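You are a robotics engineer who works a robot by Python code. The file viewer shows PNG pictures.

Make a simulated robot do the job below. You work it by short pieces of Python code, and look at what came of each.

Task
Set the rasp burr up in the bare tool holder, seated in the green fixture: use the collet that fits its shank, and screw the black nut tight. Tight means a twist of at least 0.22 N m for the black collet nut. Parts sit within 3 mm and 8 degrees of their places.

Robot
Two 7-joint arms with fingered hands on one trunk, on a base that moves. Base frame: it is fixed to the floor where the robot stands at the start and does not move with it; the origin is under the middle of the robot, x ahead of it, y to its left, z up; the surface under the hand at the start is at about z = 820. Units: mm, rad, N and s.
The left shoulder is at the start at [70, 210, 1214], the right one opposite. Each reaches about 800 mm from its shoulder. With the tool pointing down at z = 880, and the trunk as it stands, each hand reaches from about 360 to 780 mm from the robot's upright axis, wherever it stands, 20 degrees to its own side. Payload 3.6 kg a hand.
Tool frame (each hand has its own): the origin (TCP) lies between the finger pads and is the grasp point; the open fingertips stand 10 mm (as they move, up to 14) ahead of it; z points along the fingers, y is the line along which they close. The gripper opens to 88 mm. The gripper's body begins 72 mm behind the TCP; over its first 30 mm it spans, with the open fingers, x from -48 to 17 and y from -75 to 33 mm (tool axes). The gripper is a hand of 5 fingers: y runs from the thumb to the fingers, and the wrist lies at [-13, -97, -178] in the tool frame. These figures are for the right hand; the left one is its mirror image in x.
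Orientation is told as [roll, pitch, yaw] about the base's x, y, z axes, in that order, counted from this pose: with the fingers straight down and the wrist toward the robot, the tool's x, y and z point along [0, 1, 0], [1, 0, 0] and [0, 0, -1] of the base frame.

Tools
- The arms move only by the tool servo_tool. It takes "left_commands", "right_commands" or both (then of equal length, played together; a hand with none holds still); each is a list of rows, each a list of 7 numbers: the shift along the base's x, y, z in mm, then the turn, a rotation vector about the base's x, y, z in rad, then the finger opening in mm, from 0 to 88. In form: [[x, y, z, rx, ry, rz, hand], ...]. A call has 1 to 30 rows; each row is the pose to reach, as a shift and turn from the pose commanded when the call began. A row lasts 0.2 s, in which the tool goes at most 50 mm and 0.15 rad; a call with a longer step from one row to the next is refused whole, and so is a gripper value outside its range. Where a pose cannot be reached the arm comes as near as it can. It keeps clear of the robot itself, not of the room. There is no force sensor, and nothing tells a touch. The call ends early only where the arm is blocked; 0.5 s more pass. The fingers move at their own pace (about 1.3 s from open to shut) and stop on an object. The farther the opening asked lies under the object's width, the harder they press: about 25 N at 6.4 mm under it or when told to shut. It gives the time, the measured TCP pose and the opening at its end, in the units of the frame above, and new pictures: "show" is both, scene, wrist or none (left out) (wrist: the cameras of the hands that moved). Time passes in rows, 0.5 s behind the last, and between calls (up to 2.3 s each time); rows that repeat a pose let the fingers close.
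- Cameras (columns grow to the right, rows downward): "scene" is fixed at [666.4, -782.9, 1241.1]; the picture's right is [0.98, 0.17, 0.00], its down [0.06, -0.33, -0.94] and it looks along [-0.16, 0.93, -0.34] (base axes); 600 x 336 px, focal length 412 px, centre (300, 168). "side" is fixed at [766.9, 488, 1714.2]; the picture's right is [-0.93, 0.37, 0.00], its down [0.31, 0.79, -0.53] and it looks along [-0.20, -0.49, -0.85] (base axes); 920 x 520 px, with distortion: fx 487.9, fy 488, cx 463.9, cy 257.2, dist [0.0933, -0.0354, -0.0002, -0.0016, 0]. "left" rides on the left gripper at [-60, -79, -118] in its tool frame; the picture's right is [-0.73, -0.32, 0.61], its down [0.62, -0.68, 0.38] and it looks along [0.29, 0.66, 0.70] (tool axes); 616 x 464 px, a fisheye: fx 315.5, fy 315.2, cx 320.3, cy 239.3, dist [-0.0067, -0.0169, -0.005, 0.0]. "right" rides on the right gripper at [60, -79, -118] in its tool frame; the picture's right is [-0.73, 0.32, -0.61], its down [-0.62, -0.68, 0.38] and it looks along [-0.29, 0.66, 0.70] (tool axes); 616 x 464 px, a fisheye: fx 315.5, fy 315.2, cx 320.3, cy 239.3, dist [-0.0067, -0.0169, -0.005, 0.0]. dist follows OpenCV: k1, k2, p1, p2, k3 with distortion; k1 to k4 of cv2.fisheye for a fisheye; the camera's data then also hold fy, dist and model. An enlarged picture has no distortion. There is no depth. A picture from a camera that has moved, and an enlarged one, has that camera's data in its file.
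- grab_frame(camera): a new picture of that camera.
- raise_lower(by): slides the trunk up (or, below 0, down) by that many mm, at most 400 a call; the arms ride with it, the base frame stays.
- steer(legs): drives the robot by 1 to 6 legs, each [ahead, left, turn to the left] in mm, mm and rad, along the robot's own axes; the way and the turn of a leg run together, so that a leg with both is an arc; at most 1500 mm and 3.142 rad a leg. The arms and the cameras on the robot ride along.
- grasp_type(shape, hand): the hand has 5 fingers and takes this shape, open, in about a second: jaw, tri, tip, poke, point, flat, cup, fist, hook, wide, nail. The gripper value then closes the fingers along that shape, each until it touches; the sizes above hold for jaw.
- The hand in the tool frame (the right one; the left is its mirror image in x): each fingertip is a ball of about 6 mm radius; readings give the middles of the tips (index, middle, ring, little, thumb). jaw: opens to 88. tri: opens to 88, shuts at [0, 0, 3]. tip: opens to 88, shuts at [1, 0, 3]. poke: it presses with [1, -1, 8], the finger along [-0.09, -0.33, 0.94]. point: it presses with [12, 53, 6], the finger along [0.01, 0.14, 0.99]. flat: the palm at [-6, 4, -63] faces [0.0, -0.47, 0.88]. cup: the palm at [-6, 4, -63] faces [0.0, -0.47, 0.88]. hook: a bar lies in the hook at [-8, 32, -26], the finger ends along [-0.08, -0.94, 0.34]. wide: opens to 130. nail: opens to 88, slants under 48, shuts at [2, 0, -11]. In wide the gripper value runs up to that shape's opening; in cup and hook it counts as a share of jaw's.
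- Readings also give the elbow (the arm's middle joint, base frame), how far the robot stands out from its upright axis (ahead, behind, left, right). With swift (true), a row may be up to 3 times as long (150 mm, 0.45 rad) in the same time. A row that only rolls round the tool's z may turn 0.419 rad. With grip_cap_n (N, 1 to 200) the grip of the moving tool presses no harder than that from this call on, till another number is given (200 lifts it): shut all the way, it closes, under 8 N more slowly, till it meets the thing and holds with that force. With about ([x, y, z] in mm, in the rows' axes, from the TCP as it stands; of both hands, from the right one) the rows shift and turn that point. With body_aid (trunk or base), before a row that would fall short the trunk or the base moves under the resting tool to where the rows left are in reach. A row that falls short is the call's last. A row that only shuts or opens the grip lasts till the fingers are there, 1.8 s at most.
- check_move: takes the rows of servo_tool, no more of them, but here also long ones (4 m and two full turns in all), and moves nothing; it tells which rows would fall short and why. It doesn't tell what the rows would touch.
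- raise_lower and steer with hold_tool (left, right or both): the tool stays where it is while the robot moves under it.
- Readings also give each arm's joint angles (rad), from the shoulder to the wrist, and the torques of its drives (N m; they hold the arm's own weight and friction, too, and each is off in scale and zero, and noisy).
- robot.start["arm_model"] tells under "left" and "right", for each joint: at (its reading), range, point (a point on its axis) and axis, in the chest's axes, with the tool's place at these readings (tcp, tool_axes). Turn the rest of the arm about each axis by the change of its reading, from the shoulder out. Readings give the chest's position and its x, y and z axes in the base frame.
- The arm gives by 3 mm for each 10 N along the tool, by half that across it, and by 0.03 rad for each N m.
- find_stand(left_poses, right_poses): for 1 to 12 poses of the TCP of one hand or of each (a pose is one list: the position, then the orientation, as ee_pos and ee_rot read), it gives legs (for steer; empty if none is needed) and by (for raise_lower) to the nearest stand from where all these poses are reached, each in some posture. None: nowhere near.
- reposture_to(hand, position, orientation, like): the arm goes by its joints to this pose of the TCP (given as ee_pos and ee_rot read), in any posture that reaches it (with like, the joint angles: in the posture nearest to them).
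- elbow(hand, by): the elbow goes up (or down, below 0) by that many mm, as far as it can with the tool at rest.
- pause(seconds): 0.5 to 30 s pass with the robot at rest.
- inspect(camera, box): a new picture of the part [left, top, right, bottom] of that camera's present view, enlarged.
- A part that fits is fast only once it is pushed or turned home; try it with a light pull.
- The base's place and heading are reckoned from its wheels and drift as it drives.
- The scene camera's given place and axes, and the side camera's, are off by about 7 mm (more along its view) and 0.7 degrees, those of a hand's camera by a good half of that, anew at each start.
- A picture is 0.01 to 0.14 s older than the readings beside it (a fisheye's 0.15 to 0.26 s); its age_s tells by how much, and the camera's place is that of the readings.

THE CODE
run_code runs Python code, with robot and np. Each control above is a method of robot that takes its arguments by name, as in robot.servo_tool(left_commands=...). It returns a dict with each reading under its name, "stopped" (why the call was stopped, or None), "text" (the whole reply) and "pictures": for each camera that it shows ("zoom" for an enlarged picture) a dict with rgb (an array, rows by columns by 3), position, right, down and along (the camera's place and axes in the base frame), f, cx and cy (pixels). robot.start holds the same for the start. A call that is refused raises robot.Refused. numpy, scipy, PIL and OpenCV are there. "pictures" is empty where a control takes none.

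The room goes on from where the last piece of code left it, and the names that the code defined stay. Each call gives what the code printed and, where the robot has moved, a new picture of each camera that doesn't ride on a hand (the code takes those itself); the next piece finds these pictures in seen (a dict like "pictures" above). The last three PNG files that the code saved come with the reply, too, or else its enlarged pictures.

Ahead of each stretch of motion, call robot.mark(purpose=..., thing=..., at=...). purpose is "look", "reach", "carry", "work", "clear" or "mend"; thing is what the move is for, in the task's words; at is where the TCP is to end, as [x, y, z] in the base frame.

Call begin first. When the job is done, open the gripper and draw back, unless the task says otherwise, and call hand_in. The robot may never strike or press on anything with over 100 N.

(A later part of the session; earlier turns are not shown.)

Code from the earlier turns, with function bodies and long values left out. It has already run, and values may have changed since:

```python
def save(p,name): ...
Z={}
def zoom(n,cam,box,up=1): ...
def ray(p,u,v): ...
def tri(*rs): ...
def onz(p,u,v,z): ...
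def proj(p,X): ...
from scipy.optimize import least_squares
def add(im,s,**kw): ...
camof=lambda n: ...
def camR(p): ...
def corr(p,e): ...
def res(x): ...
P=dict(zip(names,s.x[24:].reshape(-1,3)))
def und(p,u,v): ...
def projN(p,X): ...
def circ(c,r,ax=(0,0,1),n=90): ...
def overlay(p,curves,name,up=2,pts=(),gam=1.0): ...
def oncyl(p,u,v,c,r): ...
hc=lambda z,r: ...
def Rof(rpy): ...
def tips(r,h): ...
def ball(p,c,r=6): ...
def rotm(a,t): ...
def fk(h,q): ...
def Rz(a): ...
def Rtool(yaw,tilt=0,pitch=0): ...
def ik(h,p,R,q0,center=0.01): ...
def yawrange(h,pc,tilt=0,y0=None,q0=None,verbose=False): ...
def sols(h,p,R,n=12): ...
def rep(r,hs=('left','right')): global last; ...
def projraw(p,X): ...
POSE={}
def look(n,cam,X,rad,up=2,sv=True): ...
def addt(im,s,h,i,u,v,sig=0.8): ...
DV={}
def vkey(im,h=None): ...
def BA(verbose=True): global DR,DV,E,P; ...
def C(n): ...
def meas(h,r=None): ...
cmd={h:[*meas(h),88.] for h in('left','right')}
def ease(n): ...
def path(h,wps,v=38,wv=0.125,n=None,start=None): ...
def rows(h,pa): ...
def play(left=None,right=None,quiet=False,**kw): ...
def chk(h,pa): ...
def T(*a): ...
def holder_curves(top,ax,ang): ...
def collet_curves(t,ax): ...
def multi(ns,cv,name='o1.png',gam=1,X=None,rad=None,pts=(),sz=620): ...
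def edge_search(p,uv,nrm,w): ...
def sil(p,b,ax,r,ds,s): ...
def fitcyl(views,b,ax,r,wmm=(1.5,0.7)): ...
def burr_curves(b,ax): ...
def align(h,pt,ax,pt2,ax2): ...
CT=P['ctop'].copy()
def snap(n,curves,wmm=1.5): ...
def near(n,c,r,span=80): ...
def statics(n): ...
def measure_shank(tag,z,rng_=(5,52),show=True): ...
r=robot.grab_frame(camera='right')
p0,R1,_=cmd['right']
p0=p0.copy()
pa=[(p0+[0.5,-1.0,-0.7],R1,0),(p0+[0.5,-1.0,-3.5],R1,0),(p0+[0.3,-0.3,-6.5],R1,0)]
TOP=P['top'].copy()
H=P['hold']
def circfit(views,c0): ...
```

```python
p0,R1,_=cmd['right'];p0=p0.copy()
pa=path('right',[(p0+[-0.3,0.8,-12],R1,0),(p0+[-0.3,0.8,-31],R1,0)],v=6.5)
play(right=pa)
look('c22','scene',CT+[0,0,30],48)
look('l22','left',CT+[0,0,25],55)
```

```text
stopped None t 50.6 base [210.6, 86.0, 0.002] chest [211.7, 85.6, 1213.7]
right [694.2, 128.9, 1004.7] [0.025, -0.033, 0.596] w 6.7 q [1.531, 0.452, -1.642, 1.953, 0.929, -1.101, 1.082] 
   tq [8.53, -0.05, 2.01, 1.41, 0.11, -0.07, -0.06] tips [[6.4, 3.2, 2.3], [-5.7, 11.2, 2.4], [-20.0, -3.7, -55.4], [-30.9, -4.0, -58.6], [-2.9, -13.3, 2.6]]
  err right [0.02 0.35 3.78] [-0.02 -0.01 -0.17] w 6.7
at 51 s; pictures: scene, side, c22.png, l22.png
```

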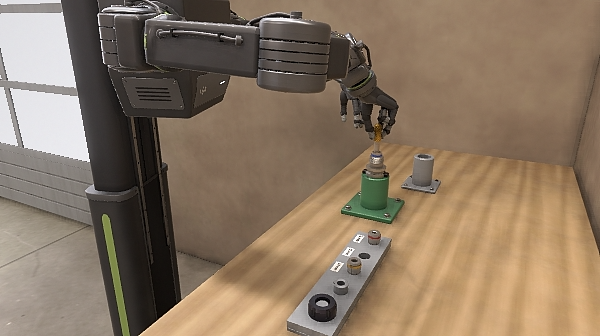

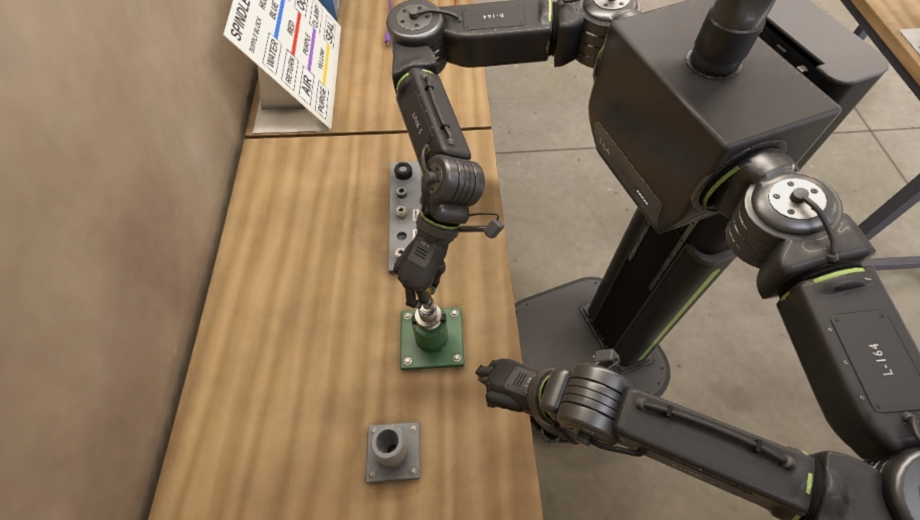

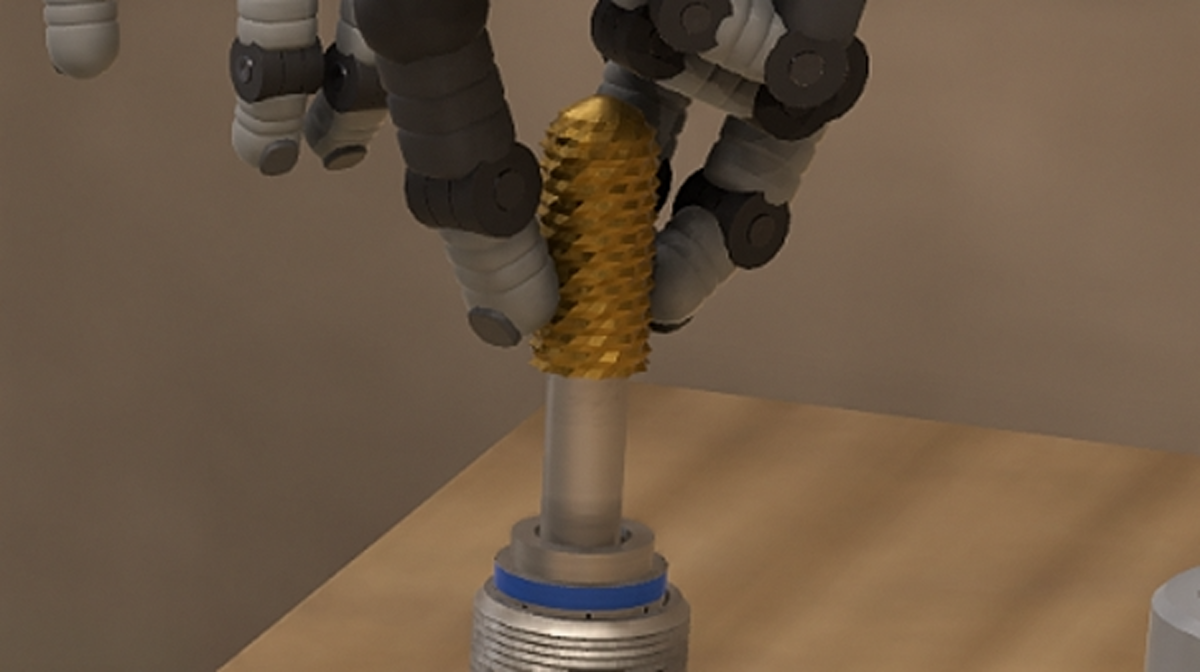

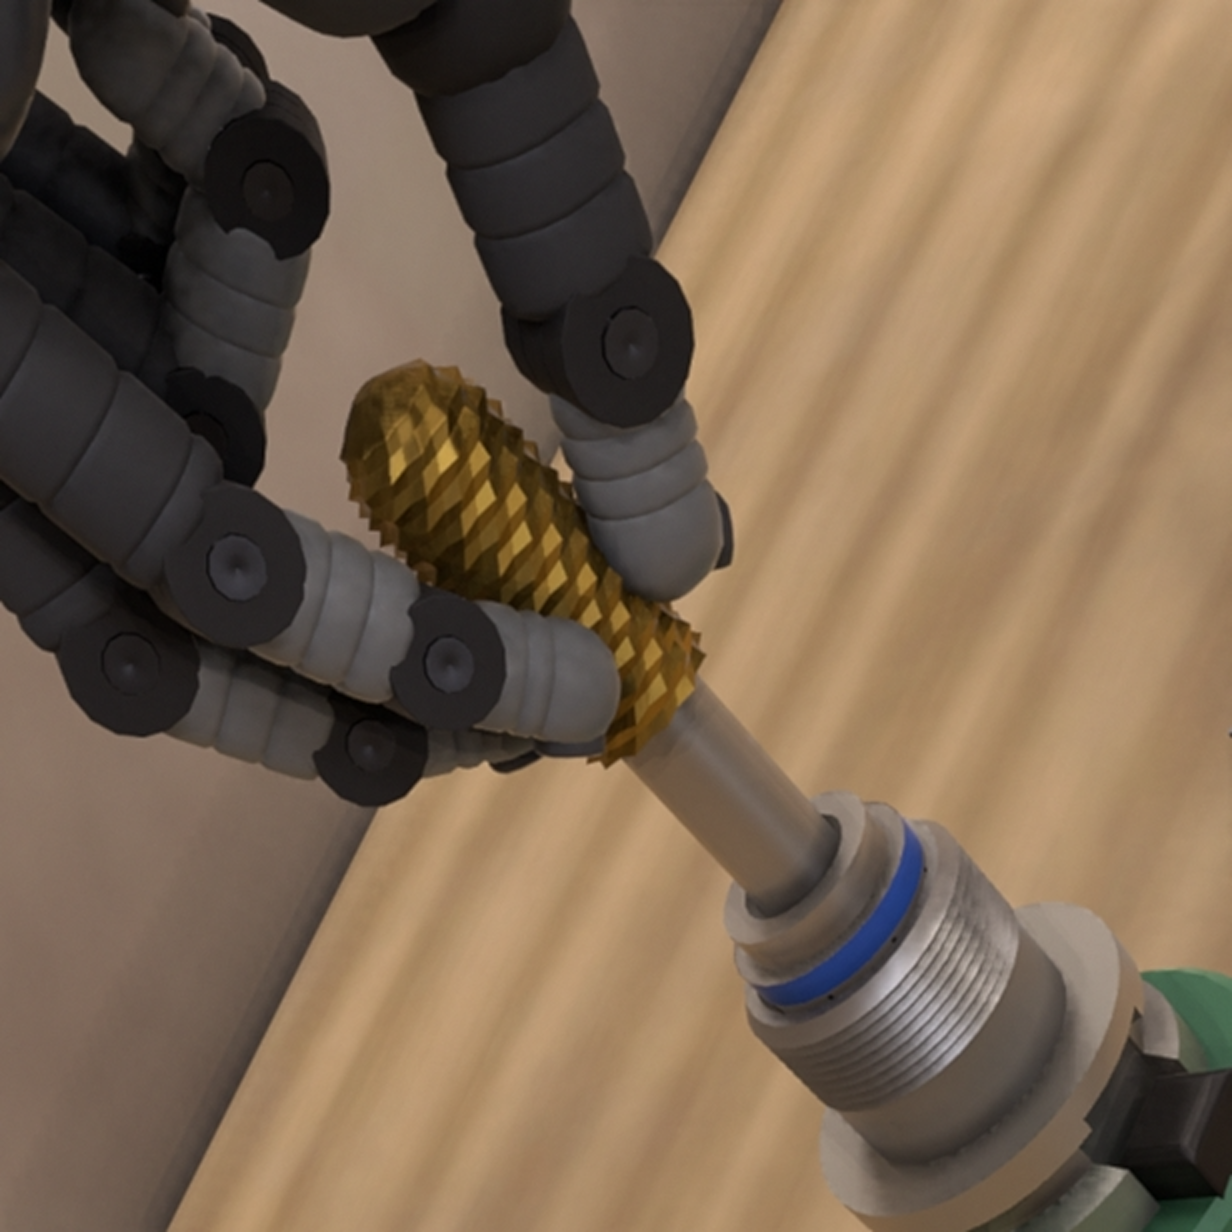

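```python
for n in['c22','l22']: print(n,snap(n,statics(n)))
print('tip',T(('c22',2,603,99),('l22',2,375,383)),'neck',T(('c22',2,589,370),('l22',2,661,722)))
def ontoolx(n,s,u,v,x,h='right'):
    p,R=meas(h,POSE[n]);p=p+DV.get((h,POSE[n]['clock']),np.zeros(6))[:3];o,d=ray(C(n),(u+.5)/s-.5,(v+.5)/s-.5);o=(o-p)@R;d=d@R;return o+d*(x-o[0])/d[0]
print('little PIP',ontoolx('c10',2,716,297,-42),'DIP',ontoolx('c10',2,590,255,-38),'ring PIP',ontoolx('c10',2,770,305,-29))
print('ring DIP',ontoolx('l22',2,266,187,-16),'ring PIP',ontoolx('l22',2,205,432,-17),'idx PIP',ontoolx('l22',2,237,566,17))
look('l22h','left',CT+[0,0,95],65)
look('c22h','scene',CT+[0,0,90],65)
```

```text
c22 [ 4.  -0.2  0. ]
l22 [ 3.88 -0.3   0.5 ]
tip (array([ 695.31,  125.01, 1028.53]), [0.4, 0.4]) neck (array([695.65, 127.56, 987.05]), [0.7, 0.7])
little PIP [-42.    10.16 -36.36] DIP [-38.    -6.05 -39.69] ring PIP [-29.    19.18 -27.89]
ring DIP [-16.    -4.4  -38.24] ring PIP [-17.    15.21 -28.6 ] idx PIP [ 17.    18.39 -27.26]
at 51 s; pictures: l22h.png, c22h.png
```

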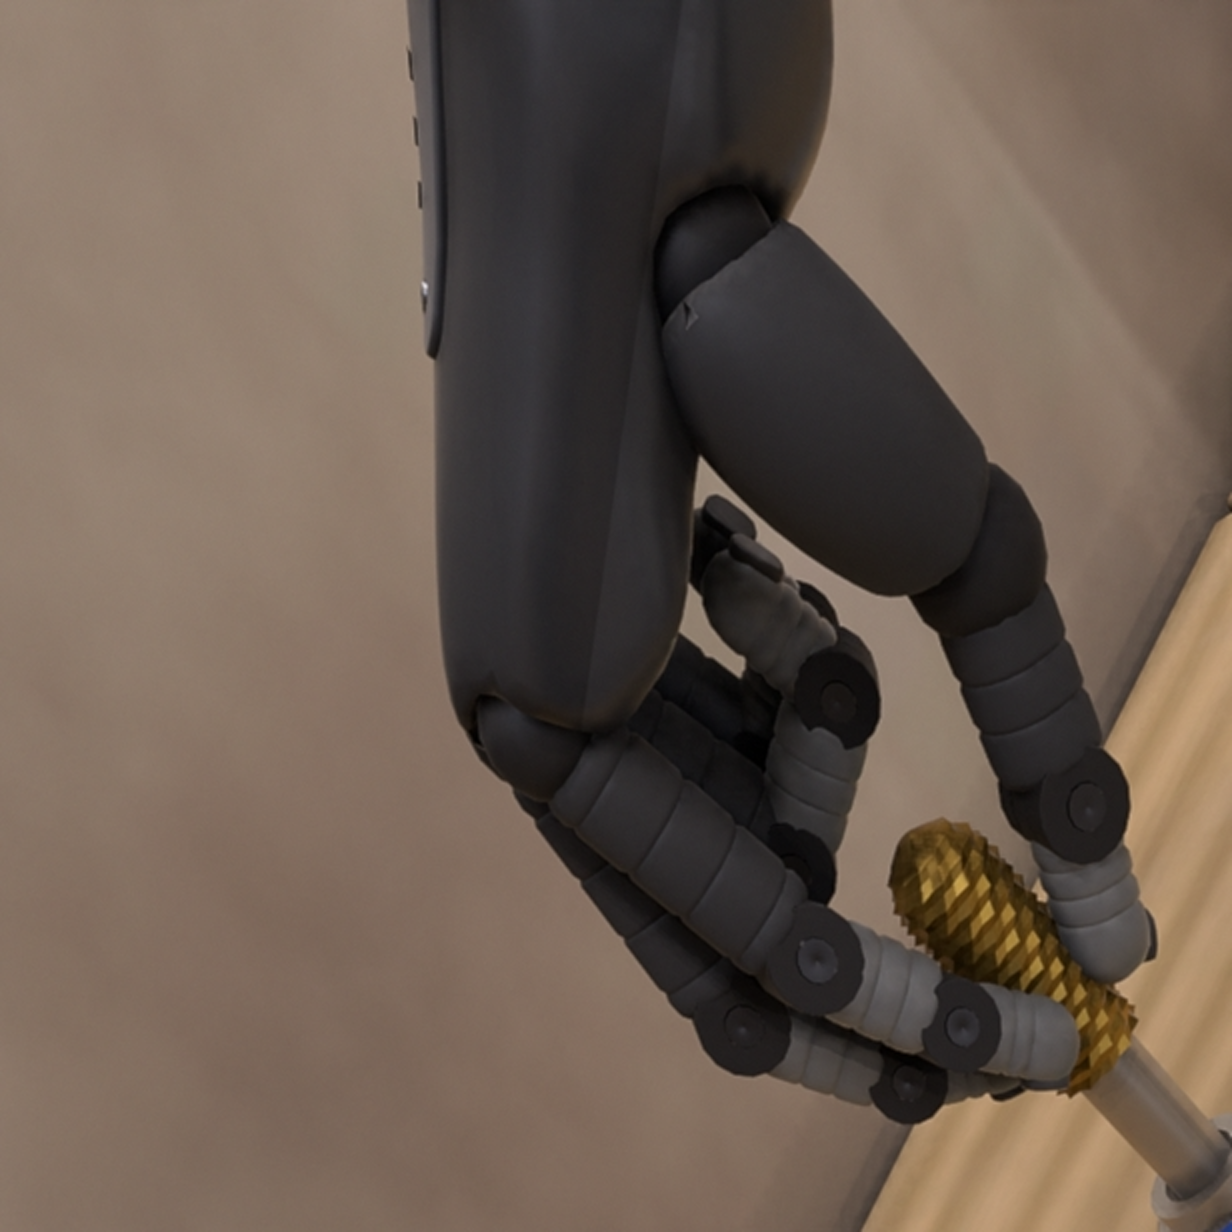

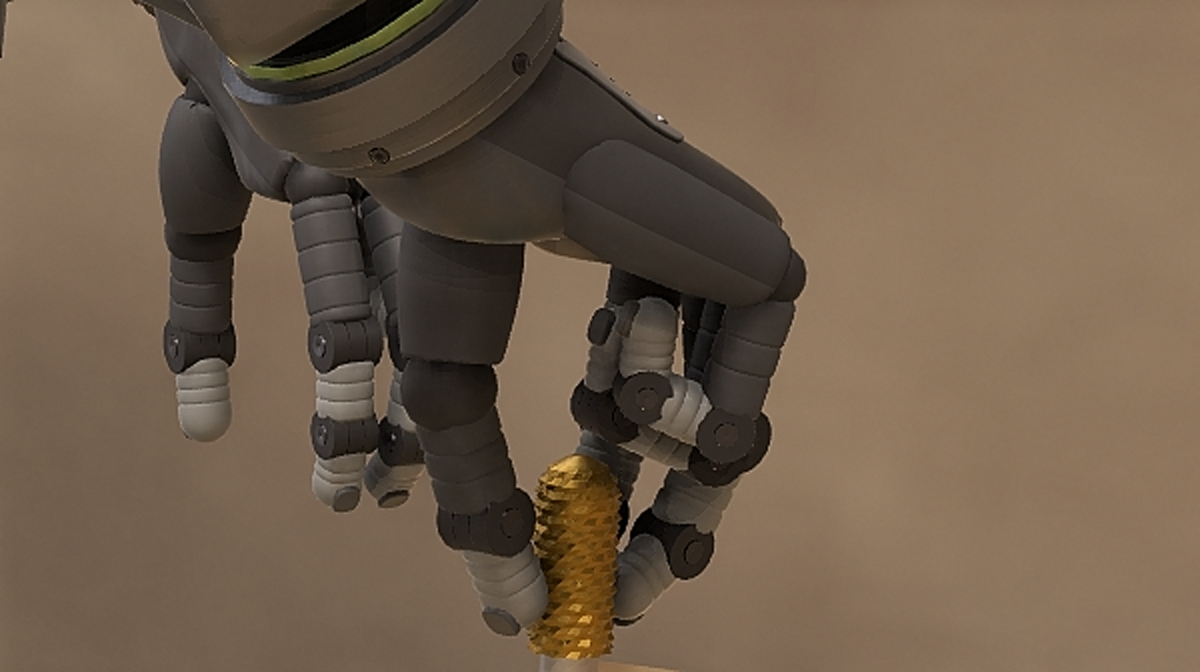

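```python
TILT=np.radians(26);NUT=P['nut'].copy();print(NUT,P['rackA'][2])
p0,R1,_=cmd['right'];p0=p0.copy()
robot.mark(purpose='clear',thing='rasp burr',at=(p0+[12,-22,36]).tolist())
pa=[(p0+[0,0,2],R1,16),(p0+[0,0,2],R1,42)]
play(right=pa)
look('c23','scene',CT+[0,0,30],48,sv=False)
look('l23','left',CT+[0,0,25],55,sv=False)
multi(['c23','l23'],burr_curves(np.array([CT[0],CT[1],930]),np.array([0,0,1.]))[2:],X=CT+[0,0,30],rad=48)
yawN=0.4
def nutpose(c,zb,yaw,tilt=None):
    tilt=TILT if tilt is None else tilt
    return np.array([c[0],c[1],zb+13.6])-Rz(yaw)@np.array([0,1.4,0]),Rtool(yaw,tilt)
tgt,RN=nutpose(NUT,P['rackA'][2],yawN)
pa=path('right',[(p0+[8,-16,34],Rtool(0.6,0.03),48),(np.array([690,20,1040]),Rtool(0.55,0.14),56),(np.array([640,-220,950]),Rtool(0.43,TILT*.92),62),(tgt+[0,0,34],RN,62)],v=36)
pa+=path('right',[(tgt+[0,0,5],RN,60)],v=12,start=pa[-1])
print(len(pa));chk('right',pa)
```

```text
[ 620.69 -281.97  858.2 ] 837.6991092215778
stopped None t 52.2 base [210.5, 86.0, 0.002] chest [212.2, 85.8, 1213.6]
right [694.3, 129.0, 1003.2] [0.025, -0.029, 0.595] w 41.2 q [1.529, 0.45, -1.642, 1.955, 0.93, -1.101, 1.082] 
   tq [10.88, 0.47, 4.59, 0.88, -0.44, 0.26, -0.09] tips [[7.0, 25.5, 2.6], [-7.0, 27.4, 3.3], [-21.7, -7.1, -46.8], [-30.6, -6.2, -52.7], [-0.1, -26.9, 2.0]]
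  err right [0.12 0.45 0.28] [-0.15  0.18 -0.23] w 41.2
22
every row is in reach
right fingertips at the last pose, as now bent (base frame): [[642.0, -266.0, 857.0], [648.0, -277.0, 851.0], [631.0, -322.0, 889.0], [635.0, -333.0, 890.0], [595.0, -293.0, 855.0]]
at 52 s; pictures: scene, side, o1.png
```

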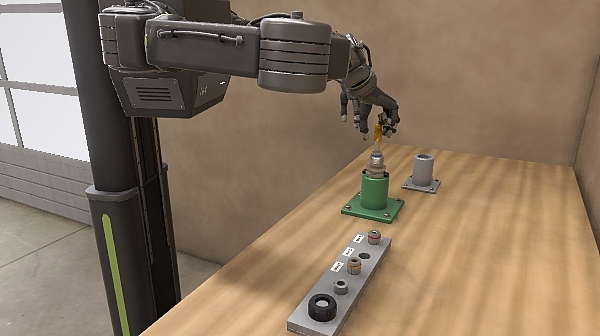

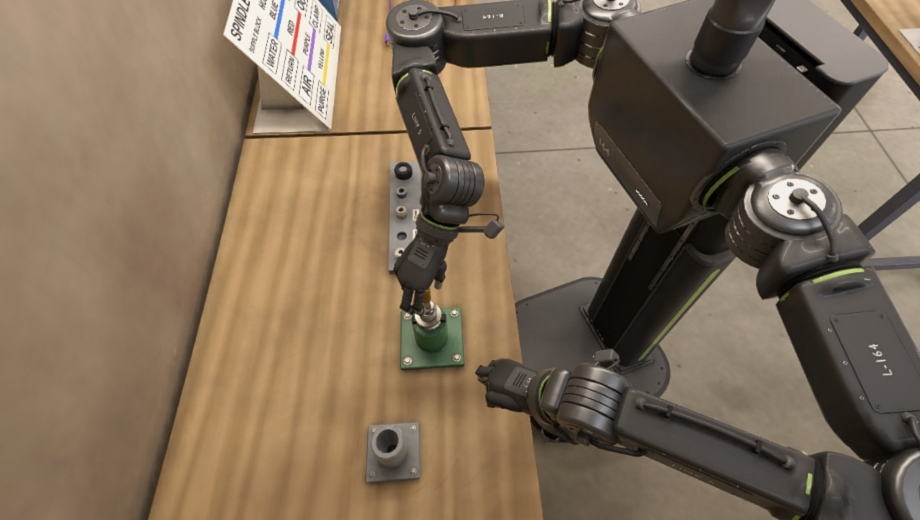

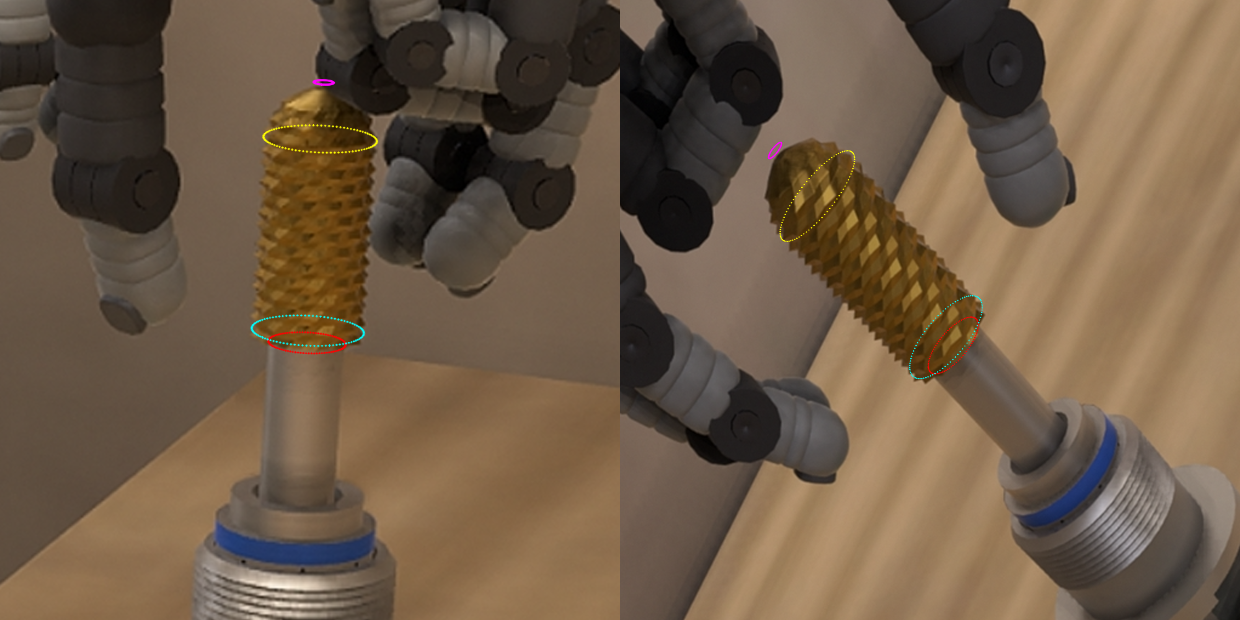

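```python
play(right=pa[:4],quiet=True) if False else None
robot.mark(purpose='reach',thing='black collet nut',at=tgt.tolist())
play(right=pa)
look('r24','right',NUT-[0,0,8],55)
look('c24','scene',NUT-[0,0,5],50)
look('s24','side',NUT-[0,0,5],50,up=1)
```

```text
stopped None t 57.6 base [210.5, 86.0, 0.002] chest [212.7, 84.8, 1214.6]
right [622.2, -284.5, 856.5] [0.456, -0.002, 0.401] w 60.8 q [1.031, 1.475, -1.663, 1.653, 2.482, -0.557, -0.826] 
   tq [5.69, 5.12, 3.49, 1.5, 0.01, 0.1, -0.04] tips [[6.7, 36.2, 3.9], [-6.3, 36.4, 3.1], [-21.4, -5.6, -46.8], [-30.6, -6.5, -52.2], [0.2, -36.7, 3.4]]
  err right [ 0.96 -1.25  0.2 ] [ 0.16 -0.06  0.06] w 60.8
at 58 s; pictures: scene, side, r24.png, c24.png, s24.png
```

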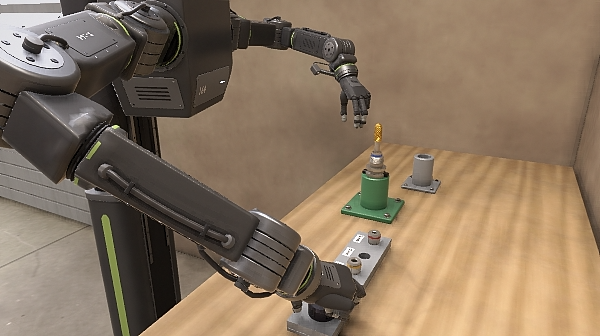

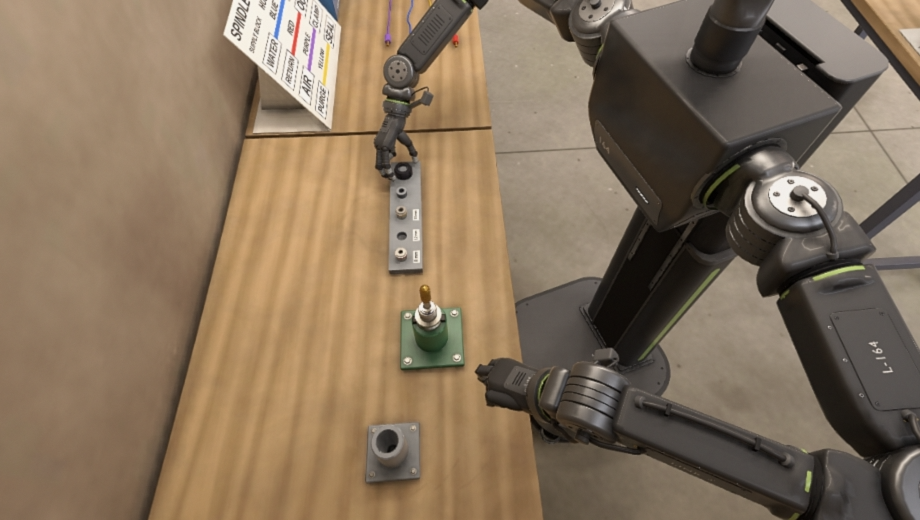

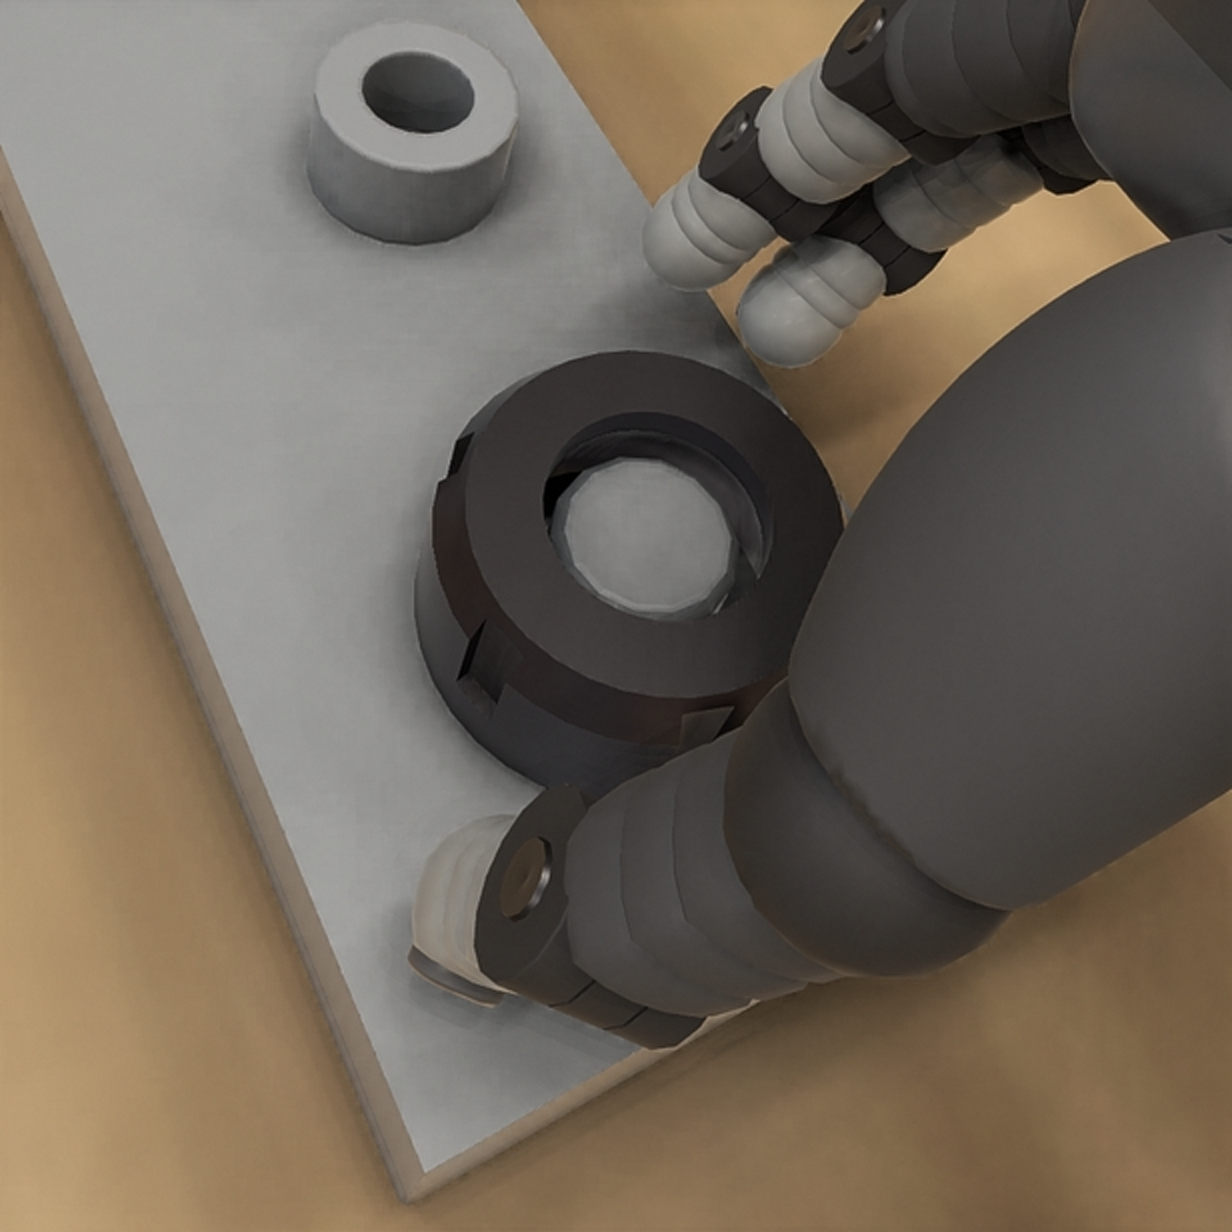

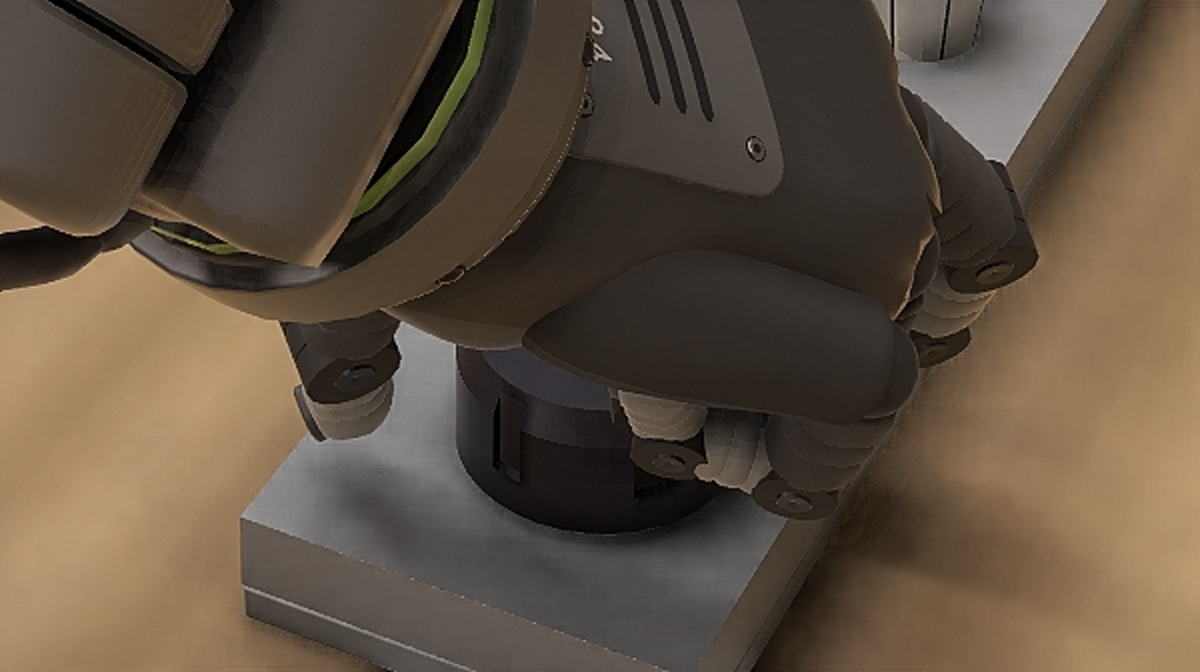

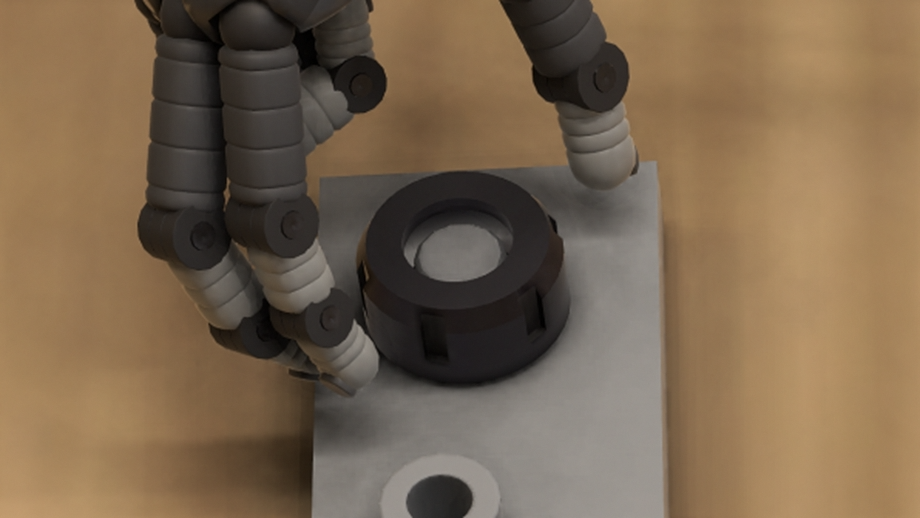

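```python
add('r24',2,nut=(657,517),rackC=(424,1171),sock=(418,92));add('s24',1,nut=(458,239),rackC=(657,161),rackD=(320,178),sock=(439,499));add('c24',2,rackC=(241,517))
addt('r24',2,'right',0,692,243,0.5);addt('r24',2,'right',1,789,317,0.5);addt('s24',1,'right',4,602,158,0.5);addt('s24',1,'right',0,349,364,0.6)
BA(False);NUT=P['nut'].copy();k=('right',last['clock']);p,R=meas('right');pt=p+DV[k][:3]
tgt,RN=nutpose(NUT,P['rackA'][2],yawN);print(NUT,pt,DV[k],tgt-pt)
def nut_curves(t,ax=np.array([0,0,1.])): return [circ(t-ax*d,r,ax) for d,r in[(0,11),(0,18.5),(4.5,21),(20.5,21)]]
multi(['r24','s24','c_nut'],nut_curves(NUT),X=NUT-[0,0,8],rad=30,gam=0.6)
```

```text
[ 621.19 -282.54  858.19] [ 621.38 -284.11  856.5 ] [-0.82  0.39  0.   -0.    0.   -0.  ] [ 0.36  0.28 -5.24]
at 58 s; pictures: o1.png
```

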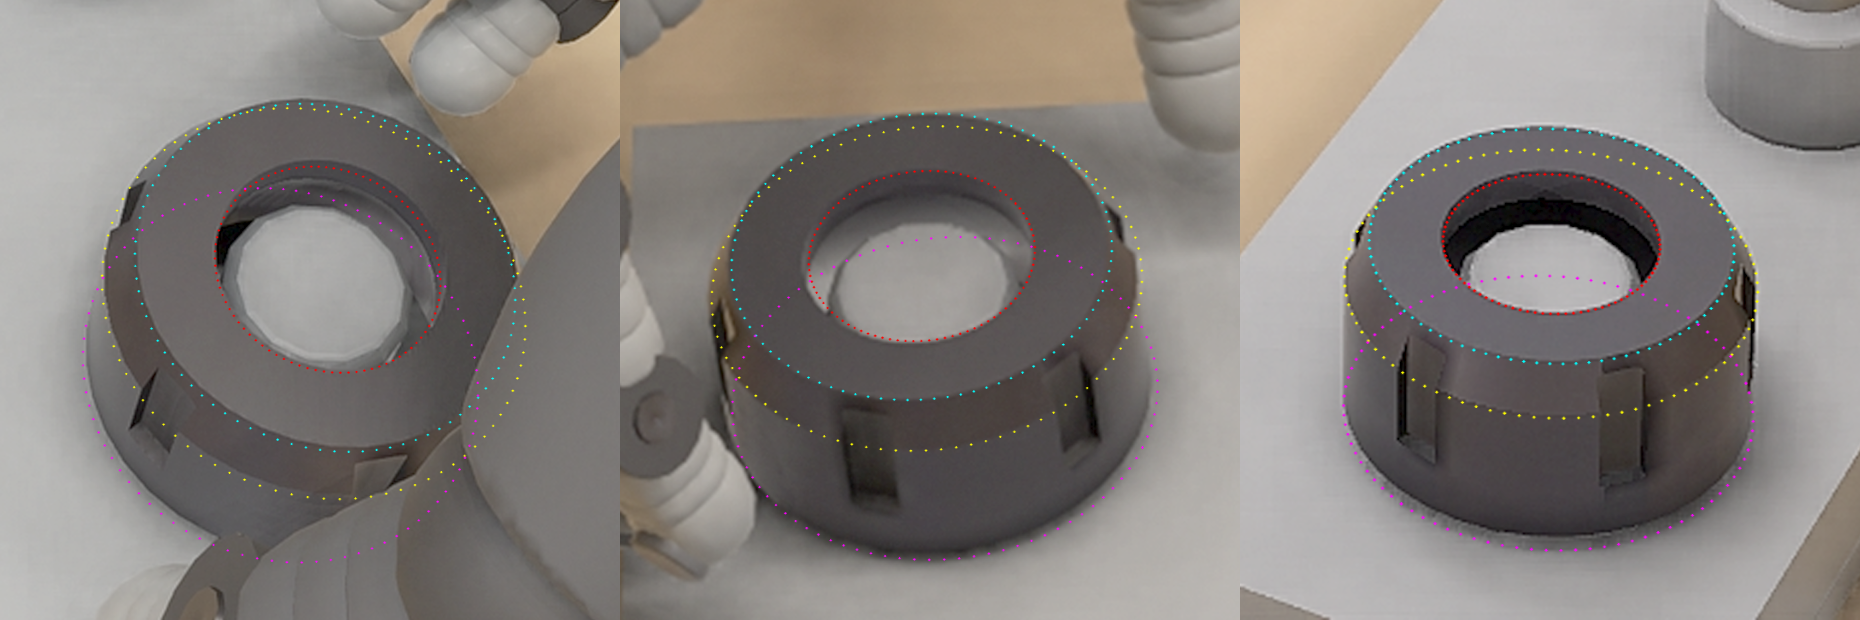

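```python
p1=cmd['right'][0]+[0.3,0.3,-5.2]
play(right=[(p1+[0,0,2],RN,54),(p1,RN,48),(p1,RN,0)],grip_cap_n=12)
look('r25','right',NUT-[0,0,8],55,sv=False)
look('s25','side',NUT-[0,0,5],50,sv=False)
look('c25','scene',NUT-[0,0,5],50,sv=False)
multi(['r25','s25','c25'],nut_curves(NUT),X=NUT-[0,0,8],rad=40,gam=0.6)
```

```text
stopped None t 59.5 base [210.6, 86.0, 0.002] chest [212.7, 84.8, 1214.6]
right [622.5, -282.2, 851.2] [0.456, -0.002, 0.401] w 36.8 q [1.019, 1.463, -1.663, 1.642, 2.498, -0.548, -0.845] 
   tq [4.81, 4.6, 3.27, 0.88, -0.02, 0.1, -0.12] tips [[7.6, 23.4, 2.7], [-7.4, 25.1, 3.1], [-21.2, -5.9, -48.9], [-30.0, -6.8, -54.4], [-0.2, -23.4, 1.4]]
  err right [0.96 0.75 0.1 ] [ 0.16 -0.06  0.06] w 36.8
at 60 s; pictures: scene, side, o1.png
```

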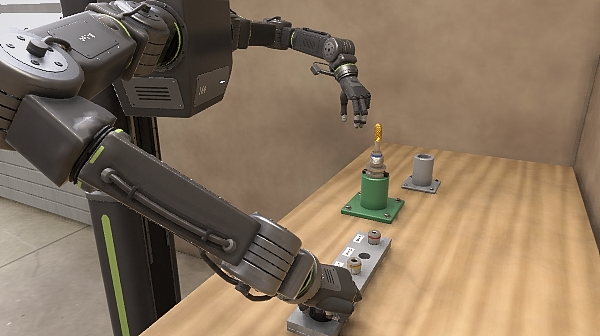

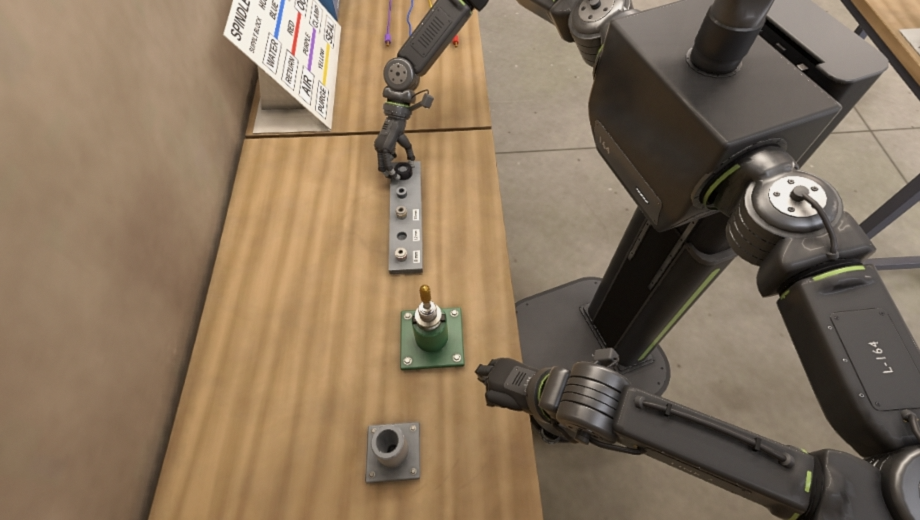

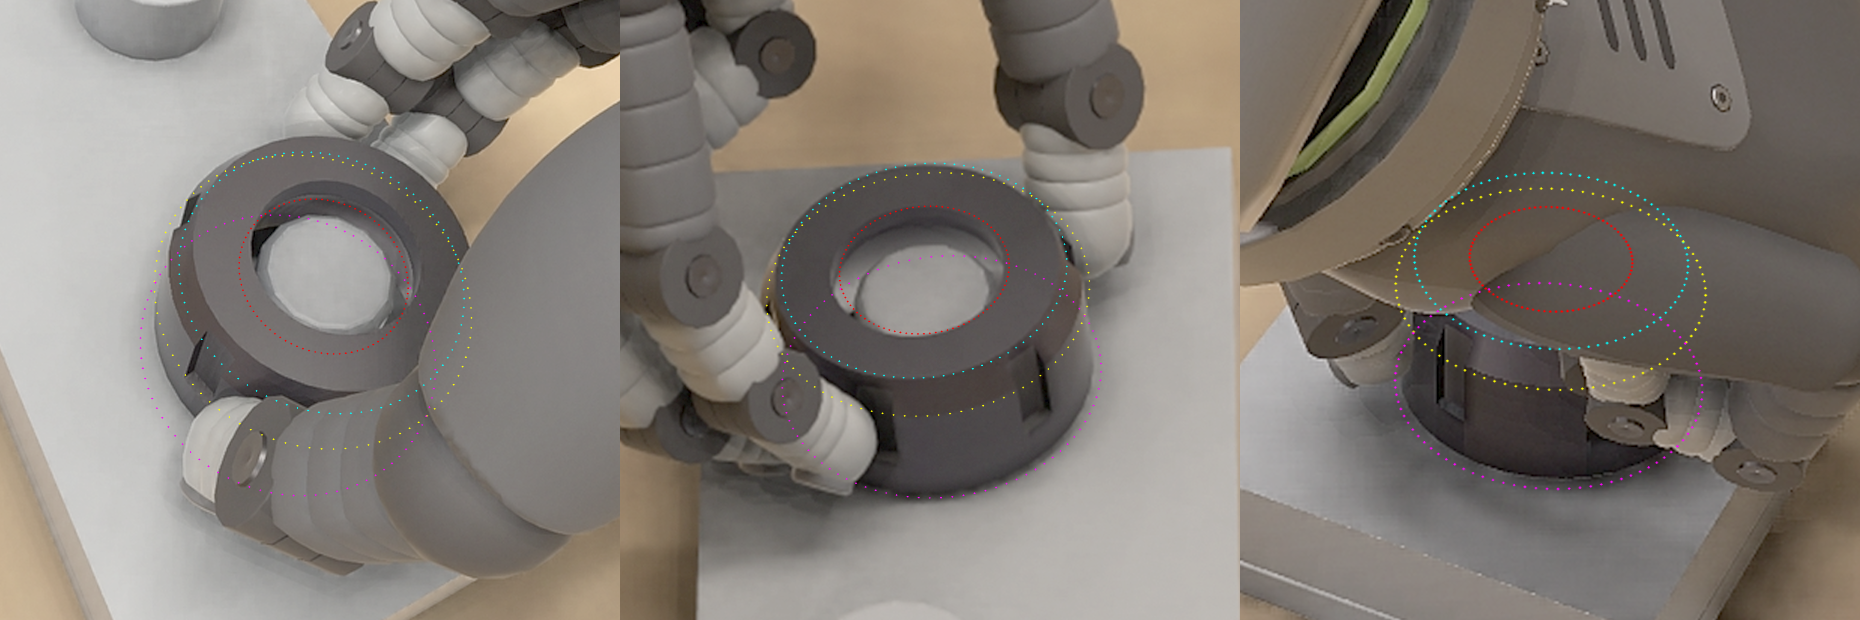

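```python
yaw0=np.radians(85)
tgt,R1=nutpose(CT,1036.5,yaw0)
p0=cmd['right'][0].copy()
pa=path('right',[(p0+[0,0,26],RN,0)],v=10,n=3)
pa+=path('right',[(p0+[6,28,85],Rtool(yawN+0.12,TILT),0),(np.array([672,-30,1058]),Rtool(1.15,TILT),0),(tgt+[-3,-22,12],Rtool(yaw0-0.04,TILT),0),(tgt,R1,0)],v=34,start=pa[-1])
ex=[(*nutpose(CT,944,np.radians(y)),0) for y in (85,60,30,0,-20,-35,-45)]
print(len(pa));chk('right',pa+ex)
```

```text
22
every row is in reach
right fingertips at the last pose, as now bent (base frame): [[717.0, 114.0, 958.0], [710.0, 103.0, 952.0], [663.0, 100.0, 992.0], [655.0, 94.0, 993.0], [679.0, 142.0, 956.0]]
at 60 s; pictures: scene, side
```

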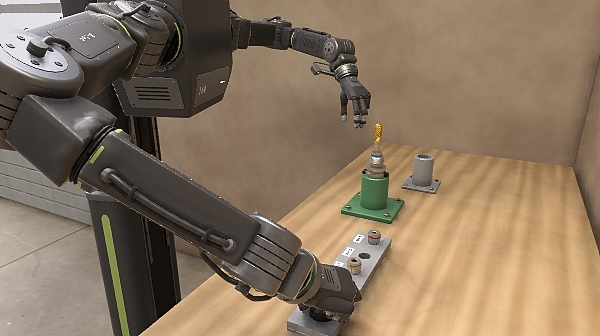

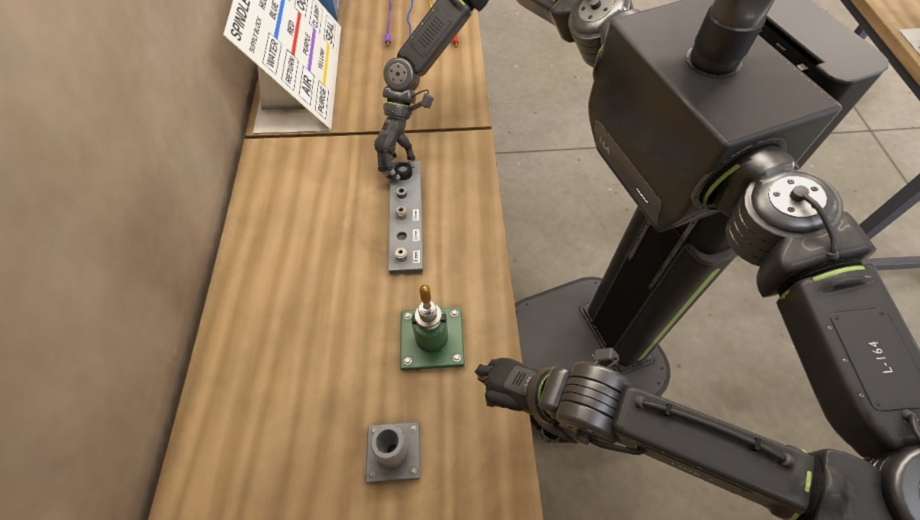

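```python
robot.mark(purpose='carry',thing='black collet nut',at=[float(CT[0]),float(CT[1]),961])
play(right=pa)
BT=np.array([CT[0],CT[1],1028.5])
look('r26','right',BT+[0,0,0],60)
look('c26','scene',BT+[0,0,5],45)
look('l26','left',BT+[0,0,-25],75)
look('s26','side',BT+[0,0,0],45,up=1)
```

```text
stopped None t 65.3 base [210.6, 86.0, 0.002] chest [213.8, 86.3, 1216.6]
right [696.6, 127.0, 1049.7] [0.457, 0.003, 1.479] w 33.9 q [1.513, 0.333, -1.515, 1.279, 2.206, -1.243, -0.494] 
   tq [12.72, 0.79, 4.53, 1.47, 0.27, 0.24, -0.07] tips [[7.1, 22.0, 3.1], [-6.9, 24.4, 3.1], [-21.7, -2.8, -55.1], [-30.4, -4.7, -58.8], [-0.2, -23.4, 1.4]]
  err right [-1.44  1.68 -0.4 ] [-0.15  0.2  -0.26] w 33.9
at 65 s; pictures: scene, side, c26.png, l26.png, s26.png
```

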